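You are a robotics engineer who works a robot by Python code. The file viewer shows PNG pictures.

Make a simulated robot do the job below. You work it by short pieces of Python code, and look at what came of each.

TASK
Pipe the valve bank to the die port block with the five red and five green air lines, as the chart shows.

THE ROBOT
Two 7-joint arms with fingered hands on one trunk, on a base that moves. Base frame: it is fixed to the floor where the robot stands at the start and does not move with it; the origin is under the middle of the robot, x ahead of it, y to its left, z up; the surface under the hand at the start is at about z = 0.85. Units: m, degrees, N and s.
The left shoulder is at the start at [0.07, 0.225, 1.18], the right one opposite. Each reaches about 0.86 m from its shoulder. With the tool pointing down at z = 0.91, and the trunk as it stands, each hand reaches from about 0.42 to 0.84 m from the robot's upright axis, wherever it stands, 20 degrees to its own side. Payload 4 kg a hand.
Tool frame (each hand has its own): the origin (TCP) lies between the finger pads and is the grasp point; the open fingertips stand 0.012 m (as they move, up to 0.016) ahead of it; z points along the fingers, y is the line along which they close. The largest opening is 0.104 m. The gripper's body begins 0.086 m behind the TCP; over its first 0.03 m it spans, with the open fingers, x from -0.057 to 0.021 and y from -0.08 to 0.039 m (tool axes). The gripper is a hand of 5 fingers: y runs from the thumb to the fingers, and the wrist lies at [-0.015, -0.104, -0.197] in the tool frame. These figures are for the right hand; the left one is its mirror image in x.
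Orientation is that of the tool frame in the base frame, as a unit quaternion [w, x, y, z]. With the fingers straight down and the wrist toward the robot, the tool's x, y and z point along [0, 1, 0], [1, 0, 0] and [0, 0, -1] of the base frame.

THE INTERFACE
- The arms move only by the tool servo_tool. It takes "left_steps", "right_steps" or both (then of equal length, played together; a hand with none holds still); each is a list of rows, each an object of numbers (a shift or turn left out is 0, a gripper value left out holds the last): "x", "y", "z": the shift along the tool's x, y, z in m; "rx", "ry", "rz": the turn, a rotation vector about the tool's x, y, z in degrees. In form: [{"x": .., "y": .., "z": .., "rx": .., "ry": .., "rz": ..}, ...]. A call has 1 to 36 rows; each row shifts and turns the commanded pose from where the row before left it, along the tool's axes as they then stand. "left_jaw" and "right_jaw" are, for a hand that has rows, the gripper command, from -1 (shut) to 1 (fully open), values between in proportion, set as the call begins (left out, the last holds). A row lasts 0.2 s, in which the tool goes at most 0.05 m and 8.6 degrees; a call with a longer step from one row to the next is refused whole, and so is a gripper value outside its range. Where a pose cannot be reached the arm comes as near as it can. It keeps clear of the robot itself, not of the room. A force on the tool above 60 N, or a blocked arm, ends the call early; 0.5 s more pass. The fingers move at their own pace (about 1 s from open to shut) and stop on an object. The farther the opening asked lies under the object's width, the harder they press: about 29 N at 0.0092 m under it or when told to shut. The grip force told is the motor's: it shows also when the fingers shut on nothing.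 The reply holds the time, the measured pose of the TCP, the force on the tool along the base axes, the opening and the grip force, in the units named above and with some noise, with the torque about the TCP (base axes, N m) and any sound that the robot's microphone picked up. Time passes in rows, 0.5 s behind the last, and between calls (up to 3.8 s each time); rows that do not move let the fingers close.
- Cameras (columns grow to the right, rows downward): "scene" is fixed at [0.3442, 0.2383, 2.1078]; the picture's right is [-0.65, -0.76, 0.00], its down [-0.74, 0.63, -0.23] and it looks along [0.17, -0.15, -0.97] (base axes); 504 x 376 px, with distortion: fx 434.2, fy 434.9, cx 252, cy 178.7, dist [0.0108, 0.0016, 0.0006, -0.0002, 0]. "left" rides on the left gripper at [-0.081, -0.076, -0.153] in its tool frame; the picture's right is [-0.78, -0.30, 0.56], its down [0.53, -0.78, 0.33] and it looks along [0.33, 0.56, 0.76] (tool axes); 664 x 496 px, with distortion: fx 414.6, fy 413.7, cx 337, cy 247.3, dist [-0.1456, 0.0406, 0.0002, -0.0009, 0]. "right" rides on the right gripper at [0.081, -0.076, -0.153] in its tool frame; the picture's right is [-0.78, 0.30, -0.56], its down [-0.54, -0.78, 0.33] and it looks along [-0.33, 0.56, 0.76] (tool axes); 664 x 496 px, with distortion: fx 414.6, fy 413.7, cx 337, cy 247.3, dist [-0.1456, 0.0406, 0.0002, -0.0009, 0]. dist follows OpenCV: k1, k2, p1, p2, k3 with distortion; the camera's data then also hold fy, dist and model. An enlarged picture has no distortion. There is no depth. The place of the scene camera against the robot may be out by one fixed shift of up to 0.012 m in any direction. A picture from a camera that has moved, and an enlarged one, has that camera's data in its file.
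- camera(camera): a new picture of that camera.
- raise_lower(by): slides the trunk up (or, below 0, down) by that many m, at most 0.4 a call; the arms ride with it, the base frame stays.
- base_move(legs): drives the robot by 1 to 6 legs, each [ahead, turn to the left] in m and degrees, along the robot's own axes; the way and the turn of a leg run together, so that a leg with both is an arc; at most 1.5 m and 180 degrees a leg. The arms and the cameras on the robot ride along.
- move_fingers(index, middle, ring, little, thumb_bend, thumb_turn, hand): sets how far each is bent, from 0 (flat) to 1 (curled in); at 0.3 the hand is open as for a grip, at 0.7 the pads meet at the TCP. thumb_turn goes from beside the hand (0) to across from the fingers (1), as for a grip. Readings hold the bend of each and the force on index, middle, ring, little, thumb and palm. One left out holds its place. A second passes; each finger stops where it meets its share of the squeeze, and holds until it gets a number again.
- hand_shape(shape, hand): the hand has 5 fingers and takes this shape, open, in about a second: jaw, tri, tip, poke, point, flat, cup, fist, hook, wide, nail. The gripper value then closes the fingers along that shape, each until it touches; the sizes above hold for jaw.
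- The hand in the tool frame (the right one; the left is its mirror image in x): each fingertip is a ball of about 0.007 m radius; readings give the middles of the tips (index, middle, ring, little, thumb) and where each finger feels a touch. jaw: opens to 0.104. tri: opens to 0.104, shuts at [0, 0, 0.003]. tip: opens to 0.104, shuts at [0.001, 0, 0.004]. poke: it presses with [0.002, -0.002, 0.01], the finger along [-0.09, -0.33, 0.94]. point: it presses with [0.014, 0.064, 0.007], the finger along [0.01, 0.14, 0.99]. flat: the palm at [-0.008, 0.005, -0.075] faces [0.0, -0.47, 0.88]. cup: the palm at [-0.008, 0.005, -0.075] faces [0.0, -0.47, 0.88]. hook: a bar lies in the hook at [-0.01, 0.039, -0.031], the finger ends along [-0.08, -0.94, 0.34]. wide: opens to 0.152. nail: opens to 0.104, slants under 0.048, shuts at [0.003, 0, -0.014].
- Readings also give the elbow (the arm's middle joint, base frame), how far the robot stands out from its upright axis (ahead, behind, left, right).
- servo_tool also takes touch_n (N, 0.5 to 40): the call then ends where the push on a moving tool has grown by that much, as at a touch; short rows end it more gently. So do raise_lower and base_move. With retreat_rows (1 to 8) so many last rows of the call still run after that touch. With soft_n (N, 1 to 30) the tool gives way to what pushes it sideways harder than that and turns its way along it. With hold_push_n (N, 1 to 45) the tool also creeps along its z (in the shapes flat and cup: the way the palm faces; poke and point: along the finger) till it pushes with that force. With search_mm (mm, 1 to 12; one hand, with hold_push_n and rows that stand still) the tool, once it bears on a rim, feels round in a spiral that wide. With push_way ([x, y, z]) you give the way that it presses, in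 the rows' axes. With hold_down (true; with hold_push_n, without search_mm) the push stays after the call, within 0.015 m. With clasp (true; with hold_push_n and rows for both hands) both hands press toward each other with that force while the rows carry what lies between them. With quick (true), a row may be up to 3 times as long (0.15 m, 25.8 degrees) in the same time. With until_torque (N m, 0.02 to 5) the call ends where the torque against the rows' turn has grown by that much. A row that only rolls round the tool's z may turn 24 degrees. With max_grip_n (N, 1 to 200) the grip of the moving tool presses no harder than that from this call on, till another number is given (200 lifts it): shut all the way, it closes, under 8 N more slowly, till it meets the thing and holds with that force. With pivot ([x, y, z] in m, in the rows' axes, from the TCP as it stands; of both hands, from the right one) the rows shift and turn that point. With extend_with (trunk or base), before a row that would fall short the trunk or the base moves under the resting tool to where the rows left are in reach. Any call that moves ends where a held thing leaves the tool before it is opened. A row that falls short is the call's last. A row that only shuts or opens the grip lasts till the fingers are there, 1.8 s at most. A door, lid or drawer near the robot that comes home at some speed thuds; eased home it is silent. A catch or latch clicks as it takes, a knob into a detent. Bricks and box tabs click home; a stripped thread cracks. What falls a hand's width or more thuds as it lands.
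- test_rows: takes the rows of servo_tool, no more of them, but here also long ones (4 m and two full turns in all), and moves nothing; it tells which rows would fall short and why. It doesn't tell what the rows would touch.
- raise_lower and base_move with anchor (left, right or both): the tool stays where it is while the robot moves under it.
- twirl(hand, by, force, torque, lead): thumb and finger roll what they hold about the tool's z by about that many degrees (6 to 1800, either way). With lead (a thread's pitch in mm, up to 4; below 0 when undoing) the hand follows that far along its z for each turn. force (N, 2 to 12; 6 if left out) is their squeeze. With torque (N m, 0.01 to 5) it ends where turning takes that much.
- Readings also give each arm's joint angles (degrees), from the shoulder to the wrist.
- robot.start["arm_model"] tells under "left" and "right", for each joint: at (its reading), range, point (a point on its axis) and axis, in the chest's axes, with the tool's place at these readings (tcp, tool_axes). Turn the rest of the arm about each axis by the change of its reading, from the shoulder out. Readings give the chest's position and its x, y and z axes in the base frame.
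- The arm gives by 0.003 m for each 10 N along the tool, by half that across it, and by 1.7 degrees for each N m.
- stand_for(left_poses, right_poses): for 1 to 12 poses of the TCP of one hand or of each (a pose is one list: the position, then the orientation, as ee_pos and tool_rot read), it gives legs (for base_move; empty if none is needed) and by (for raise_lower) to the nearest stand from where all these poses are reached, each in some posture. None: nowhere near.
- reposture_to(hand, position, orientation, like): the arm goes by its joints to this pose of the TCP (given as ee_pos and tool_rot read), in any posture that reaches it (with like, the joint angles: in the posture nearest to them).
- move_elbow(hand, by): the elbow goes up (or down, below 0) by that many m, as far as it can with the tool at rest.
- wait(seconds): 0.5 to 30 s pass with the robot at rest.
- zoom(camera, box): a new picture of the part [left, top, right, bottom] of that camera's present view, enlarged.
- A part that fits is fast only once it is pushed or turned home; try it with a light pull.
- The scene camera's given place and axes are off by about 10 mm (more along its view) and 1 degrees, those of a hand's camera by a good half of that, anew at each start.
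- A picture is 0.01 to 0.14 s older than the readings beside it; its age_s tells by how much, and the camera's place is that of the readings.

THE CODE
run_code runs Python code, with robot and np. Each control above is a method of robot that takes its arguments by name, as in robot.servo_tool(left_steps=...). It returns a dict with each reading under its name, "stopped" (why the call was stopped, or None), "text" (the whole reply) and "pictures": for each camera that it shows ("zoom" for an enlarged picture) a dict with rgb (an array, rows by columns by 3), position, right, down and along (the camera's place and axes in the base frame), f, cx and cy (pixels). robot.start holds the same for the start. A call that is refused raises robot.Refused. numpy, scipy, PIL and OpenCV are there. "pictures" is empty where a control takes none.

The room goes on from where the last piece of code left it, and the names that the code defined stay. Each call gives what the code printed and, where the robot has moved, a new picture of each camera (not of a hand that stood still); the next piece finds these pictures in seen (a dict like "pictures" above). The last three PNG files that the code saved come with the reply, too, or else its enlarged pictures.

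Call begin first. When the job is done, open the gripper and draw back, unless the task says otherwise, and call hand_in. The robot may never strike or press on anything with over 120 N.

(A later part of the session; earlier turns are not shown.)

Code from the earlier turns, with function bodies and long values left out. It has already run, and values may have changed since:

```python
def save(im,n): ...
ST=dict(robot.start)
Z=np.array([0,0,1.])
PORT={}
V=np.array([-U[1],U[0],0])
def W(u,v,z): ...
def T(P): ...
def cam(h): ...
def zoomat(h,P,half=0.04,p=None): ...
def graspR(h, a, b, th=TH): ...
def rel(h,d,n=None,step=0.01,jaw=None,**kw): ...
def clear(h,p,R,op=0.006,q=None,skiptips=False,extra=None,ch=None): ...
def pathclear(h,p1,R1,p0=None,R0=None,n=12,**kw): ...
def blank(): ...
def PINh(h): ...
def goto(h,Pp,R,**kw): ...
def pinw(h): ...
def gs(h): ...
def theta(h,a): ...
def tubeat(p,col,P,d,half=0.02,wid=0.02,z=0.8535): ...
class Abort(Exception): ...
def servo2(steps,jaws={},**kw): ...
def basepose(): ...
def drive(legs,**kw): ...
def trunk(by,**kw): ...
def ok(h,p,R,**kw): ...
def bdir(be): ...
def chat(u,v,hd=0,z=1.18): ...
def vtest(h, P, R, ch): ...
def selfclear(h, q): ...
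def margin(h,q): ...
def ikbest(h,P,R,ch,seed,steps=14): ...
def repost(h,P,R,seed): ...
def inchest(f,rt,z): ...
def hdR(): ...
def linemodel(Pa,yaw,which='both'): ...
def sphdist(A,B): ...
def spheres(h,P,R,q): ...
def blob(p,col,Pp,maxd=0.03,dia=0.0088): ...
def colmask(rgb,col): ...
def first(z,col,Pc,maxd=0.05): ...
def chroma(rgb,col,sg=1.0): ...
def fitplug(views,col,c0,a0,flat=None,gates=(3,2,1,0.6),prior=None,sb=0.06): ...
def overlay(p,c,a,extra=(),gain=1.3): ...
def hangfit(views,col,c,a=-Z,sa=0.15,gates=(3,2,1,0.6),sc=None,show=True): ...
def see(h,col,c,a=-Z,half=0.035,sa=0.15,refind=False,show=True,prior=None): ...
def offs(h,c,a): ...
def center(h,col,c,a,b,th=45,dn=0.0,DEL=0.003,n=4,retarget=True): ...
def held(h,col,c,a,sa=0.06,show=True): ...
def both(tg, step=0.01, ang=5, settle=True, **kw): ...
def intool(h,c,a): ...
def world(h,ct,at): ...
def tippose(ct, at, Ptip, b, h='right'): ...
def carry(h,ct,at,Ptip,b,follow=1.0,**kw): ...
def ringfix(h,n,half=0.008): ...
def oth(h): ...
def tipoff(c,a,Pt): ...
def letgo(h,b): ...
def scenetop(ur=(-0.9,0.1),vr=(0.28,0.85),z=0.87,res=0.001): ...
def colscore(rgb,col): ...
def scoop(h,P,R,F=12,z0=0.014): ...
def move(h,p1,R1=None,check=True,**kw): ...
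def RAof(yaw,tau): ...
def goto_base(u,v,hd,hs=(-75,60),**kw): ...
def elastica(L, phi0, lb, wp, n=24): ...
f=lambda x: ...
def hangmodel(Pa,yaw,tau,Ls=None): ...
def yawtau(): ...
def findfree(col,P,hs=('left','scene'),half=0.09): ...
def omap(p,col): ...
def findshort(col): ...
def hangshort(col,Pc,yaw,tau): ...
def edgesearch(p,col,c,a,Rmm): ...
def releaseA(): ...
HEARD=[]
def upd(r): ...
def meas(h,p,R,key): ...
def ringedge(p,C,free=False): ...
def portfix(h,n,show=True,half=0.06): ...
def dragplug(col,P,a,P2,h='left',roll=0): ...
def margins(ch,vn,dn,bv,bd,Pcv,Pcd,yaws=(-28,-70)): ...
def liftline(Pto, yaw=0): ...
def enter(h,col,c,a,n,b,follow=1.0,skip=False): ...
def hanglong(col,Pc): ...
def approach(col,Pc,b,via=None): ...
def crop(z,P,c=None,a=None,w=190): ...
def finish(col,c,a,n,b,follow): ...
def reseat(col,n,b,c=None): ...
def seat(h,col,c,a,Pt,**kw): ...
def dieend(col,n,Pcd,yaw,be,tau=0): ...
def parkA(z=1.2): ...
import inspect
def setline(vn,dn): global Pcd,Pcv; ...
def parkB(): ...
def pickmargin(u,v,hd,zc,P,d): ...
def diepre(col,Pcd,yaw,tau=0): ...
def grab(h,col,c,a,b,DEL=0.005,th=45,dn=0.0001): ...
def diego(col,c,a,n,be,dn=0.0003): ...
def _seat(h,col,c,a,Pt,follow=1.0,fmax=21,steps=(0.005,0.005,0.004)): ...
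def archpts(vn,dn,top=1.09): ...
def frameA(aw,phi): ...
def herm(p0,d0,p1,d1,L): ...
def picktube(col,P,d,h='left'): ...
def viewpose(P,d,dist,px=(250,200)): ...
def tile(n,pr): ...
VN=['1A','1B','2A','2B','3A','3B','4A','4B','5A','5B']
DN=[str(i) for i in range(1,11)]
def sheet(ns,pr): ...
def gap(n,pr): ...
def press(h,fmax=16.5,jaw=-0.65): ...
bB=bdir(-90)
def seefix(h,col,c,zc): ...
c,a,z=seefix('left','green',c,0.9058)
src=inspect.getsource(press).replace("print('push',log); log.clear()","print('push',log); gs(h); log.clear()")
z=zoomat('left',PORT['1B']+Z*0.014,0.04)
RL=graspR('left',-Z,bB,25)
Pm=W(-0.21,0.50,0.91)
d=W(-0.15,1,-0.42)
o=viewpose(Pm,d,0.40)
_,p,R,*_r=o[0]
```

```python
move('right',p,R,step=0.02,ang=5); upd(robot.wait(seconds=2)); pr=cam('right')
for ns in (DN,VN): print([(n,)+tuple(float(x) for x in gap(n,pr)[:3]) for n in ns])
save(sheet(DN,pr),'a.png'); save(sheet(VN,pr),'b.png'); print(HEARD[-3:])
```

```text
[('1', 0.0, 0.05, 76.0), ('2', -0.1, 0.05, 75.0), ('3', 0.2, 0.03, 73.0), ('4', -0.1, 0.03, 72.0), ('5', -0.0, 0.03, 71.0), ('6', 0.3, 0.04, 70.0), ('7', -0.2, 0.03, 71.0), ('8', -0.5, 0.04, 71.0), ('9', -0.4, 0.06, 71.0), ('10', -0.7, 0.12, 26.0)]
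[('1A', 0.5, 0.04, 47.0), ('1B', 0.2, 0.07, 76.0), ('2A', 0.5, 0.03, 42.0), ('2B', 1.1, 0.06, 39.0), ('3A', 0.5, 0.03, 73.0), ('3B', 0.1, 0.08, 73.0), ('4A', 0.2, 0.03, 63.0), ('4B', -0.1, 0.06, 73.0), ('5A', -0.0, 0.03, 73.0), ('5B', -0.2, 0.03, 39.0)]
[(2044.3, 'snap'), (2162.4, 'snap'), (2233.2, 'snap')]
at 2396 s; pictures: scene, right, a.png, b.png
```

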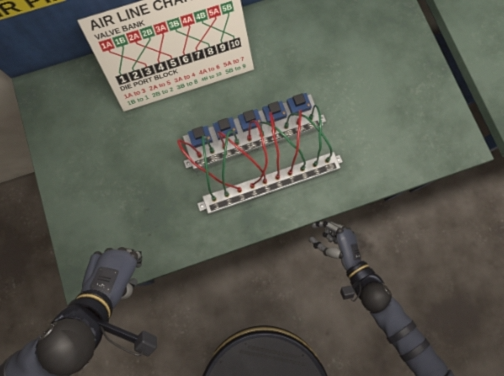

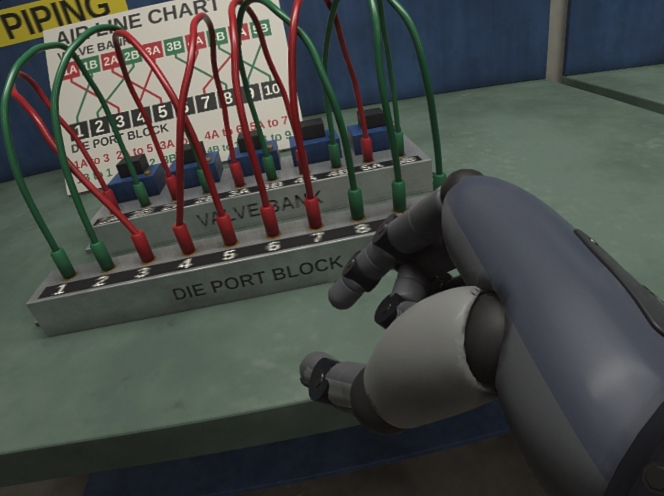

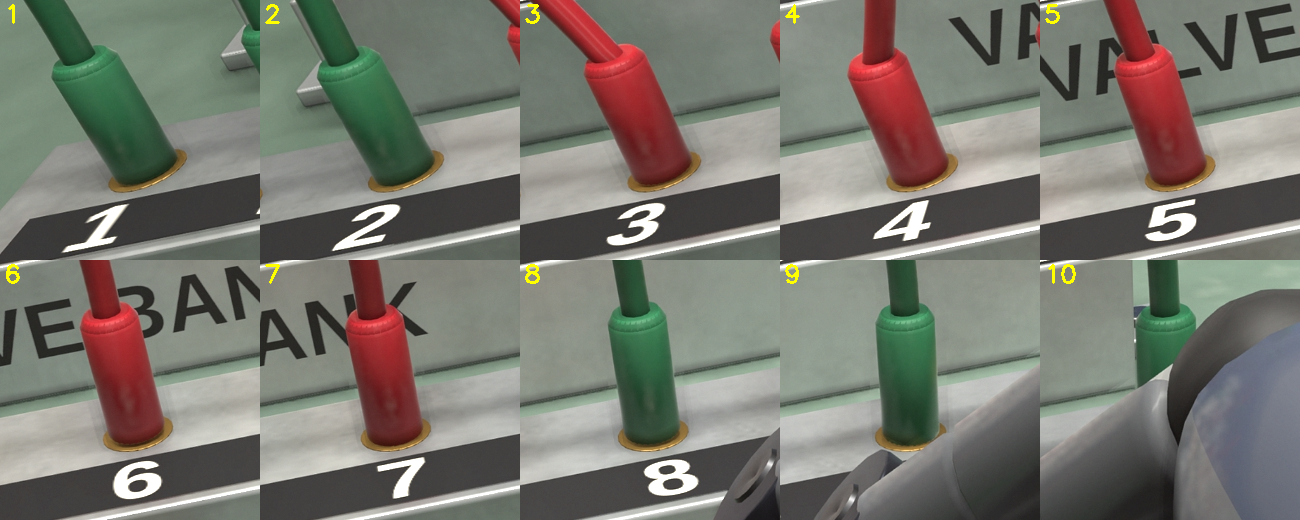

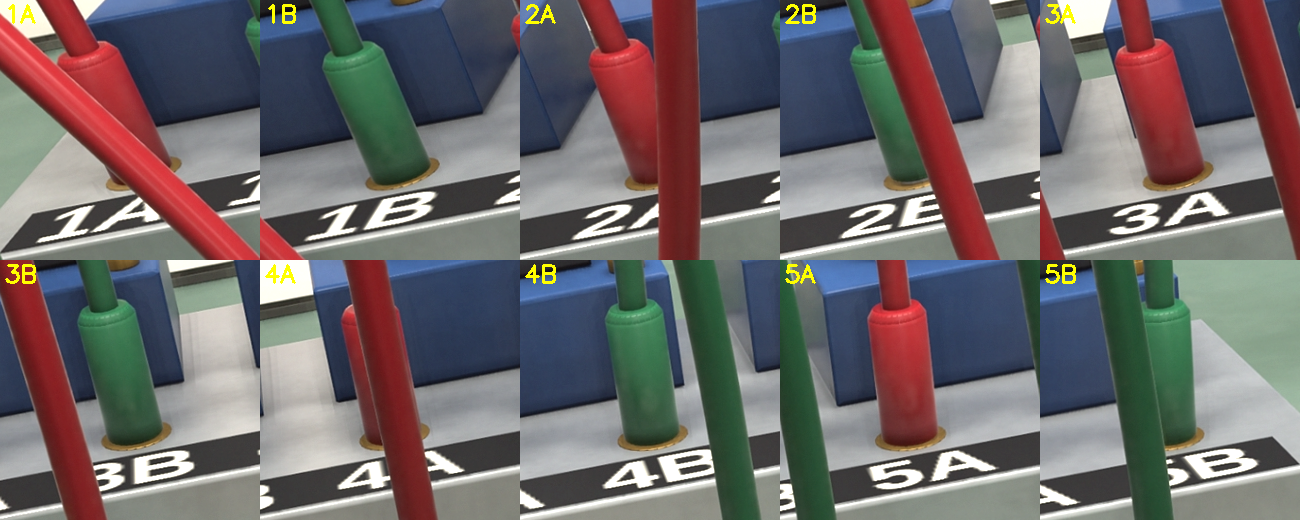

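```python
rel('right',Z*0.10-V*0.04,step=0.02)
R=hdR()@graspR('right',-Z,bdir(25),45); goto('right',inchest(0.50,0.30,1.17),R,step=0.03)
servo2({'left':[{}]*5,'right':[{}]*5},{'left':1,'right':1},max_grip_n=200)
upd(robot.wait(seconds=3)); print(T(pinw('left')),T(pinw('right')),HEARD[-2:]); gs('left'); gs('right')
save(scenetop((-0.6,0.2),(0.35,0.9),0.89,0.0008),'a.png')
```

```text
[-0.5504  0.3005  1.2711] [0.0506 0.0388 1.1711] [(2162.4, 'snap'), (2233.2, 'snap')]
left t 2409.2 w 0.0945 F 0.1 f [-0.8, 0.0, -0.2] touch []
right t 2409.2 w 0.099 F 0.1 f [-0.1, -0.3, 0.1] touch []
at 2409 s; pictures: scene, right, left, a.png
```

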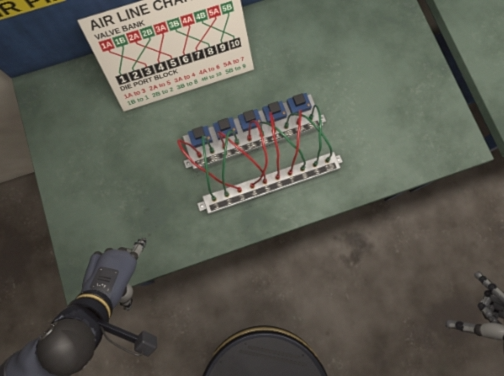

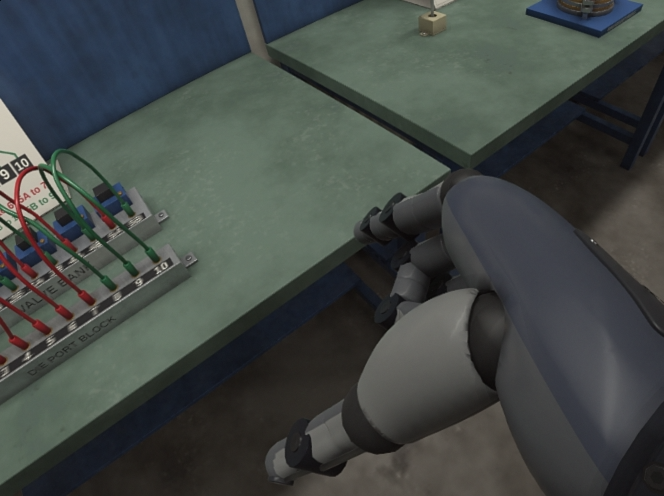

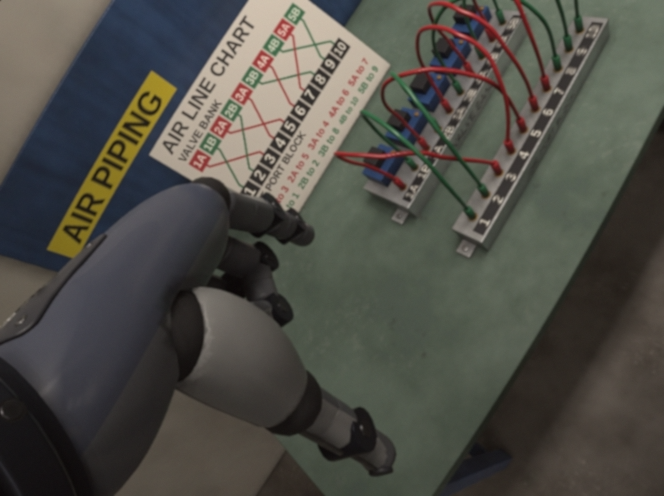

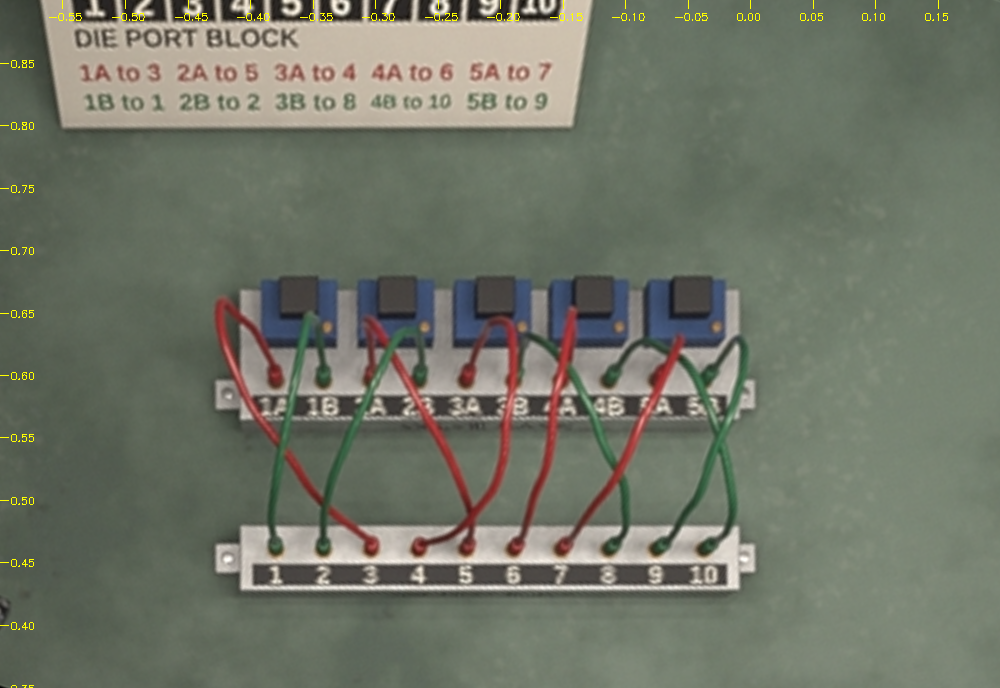

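Request:
hand_in()

```text
Handed in.
```

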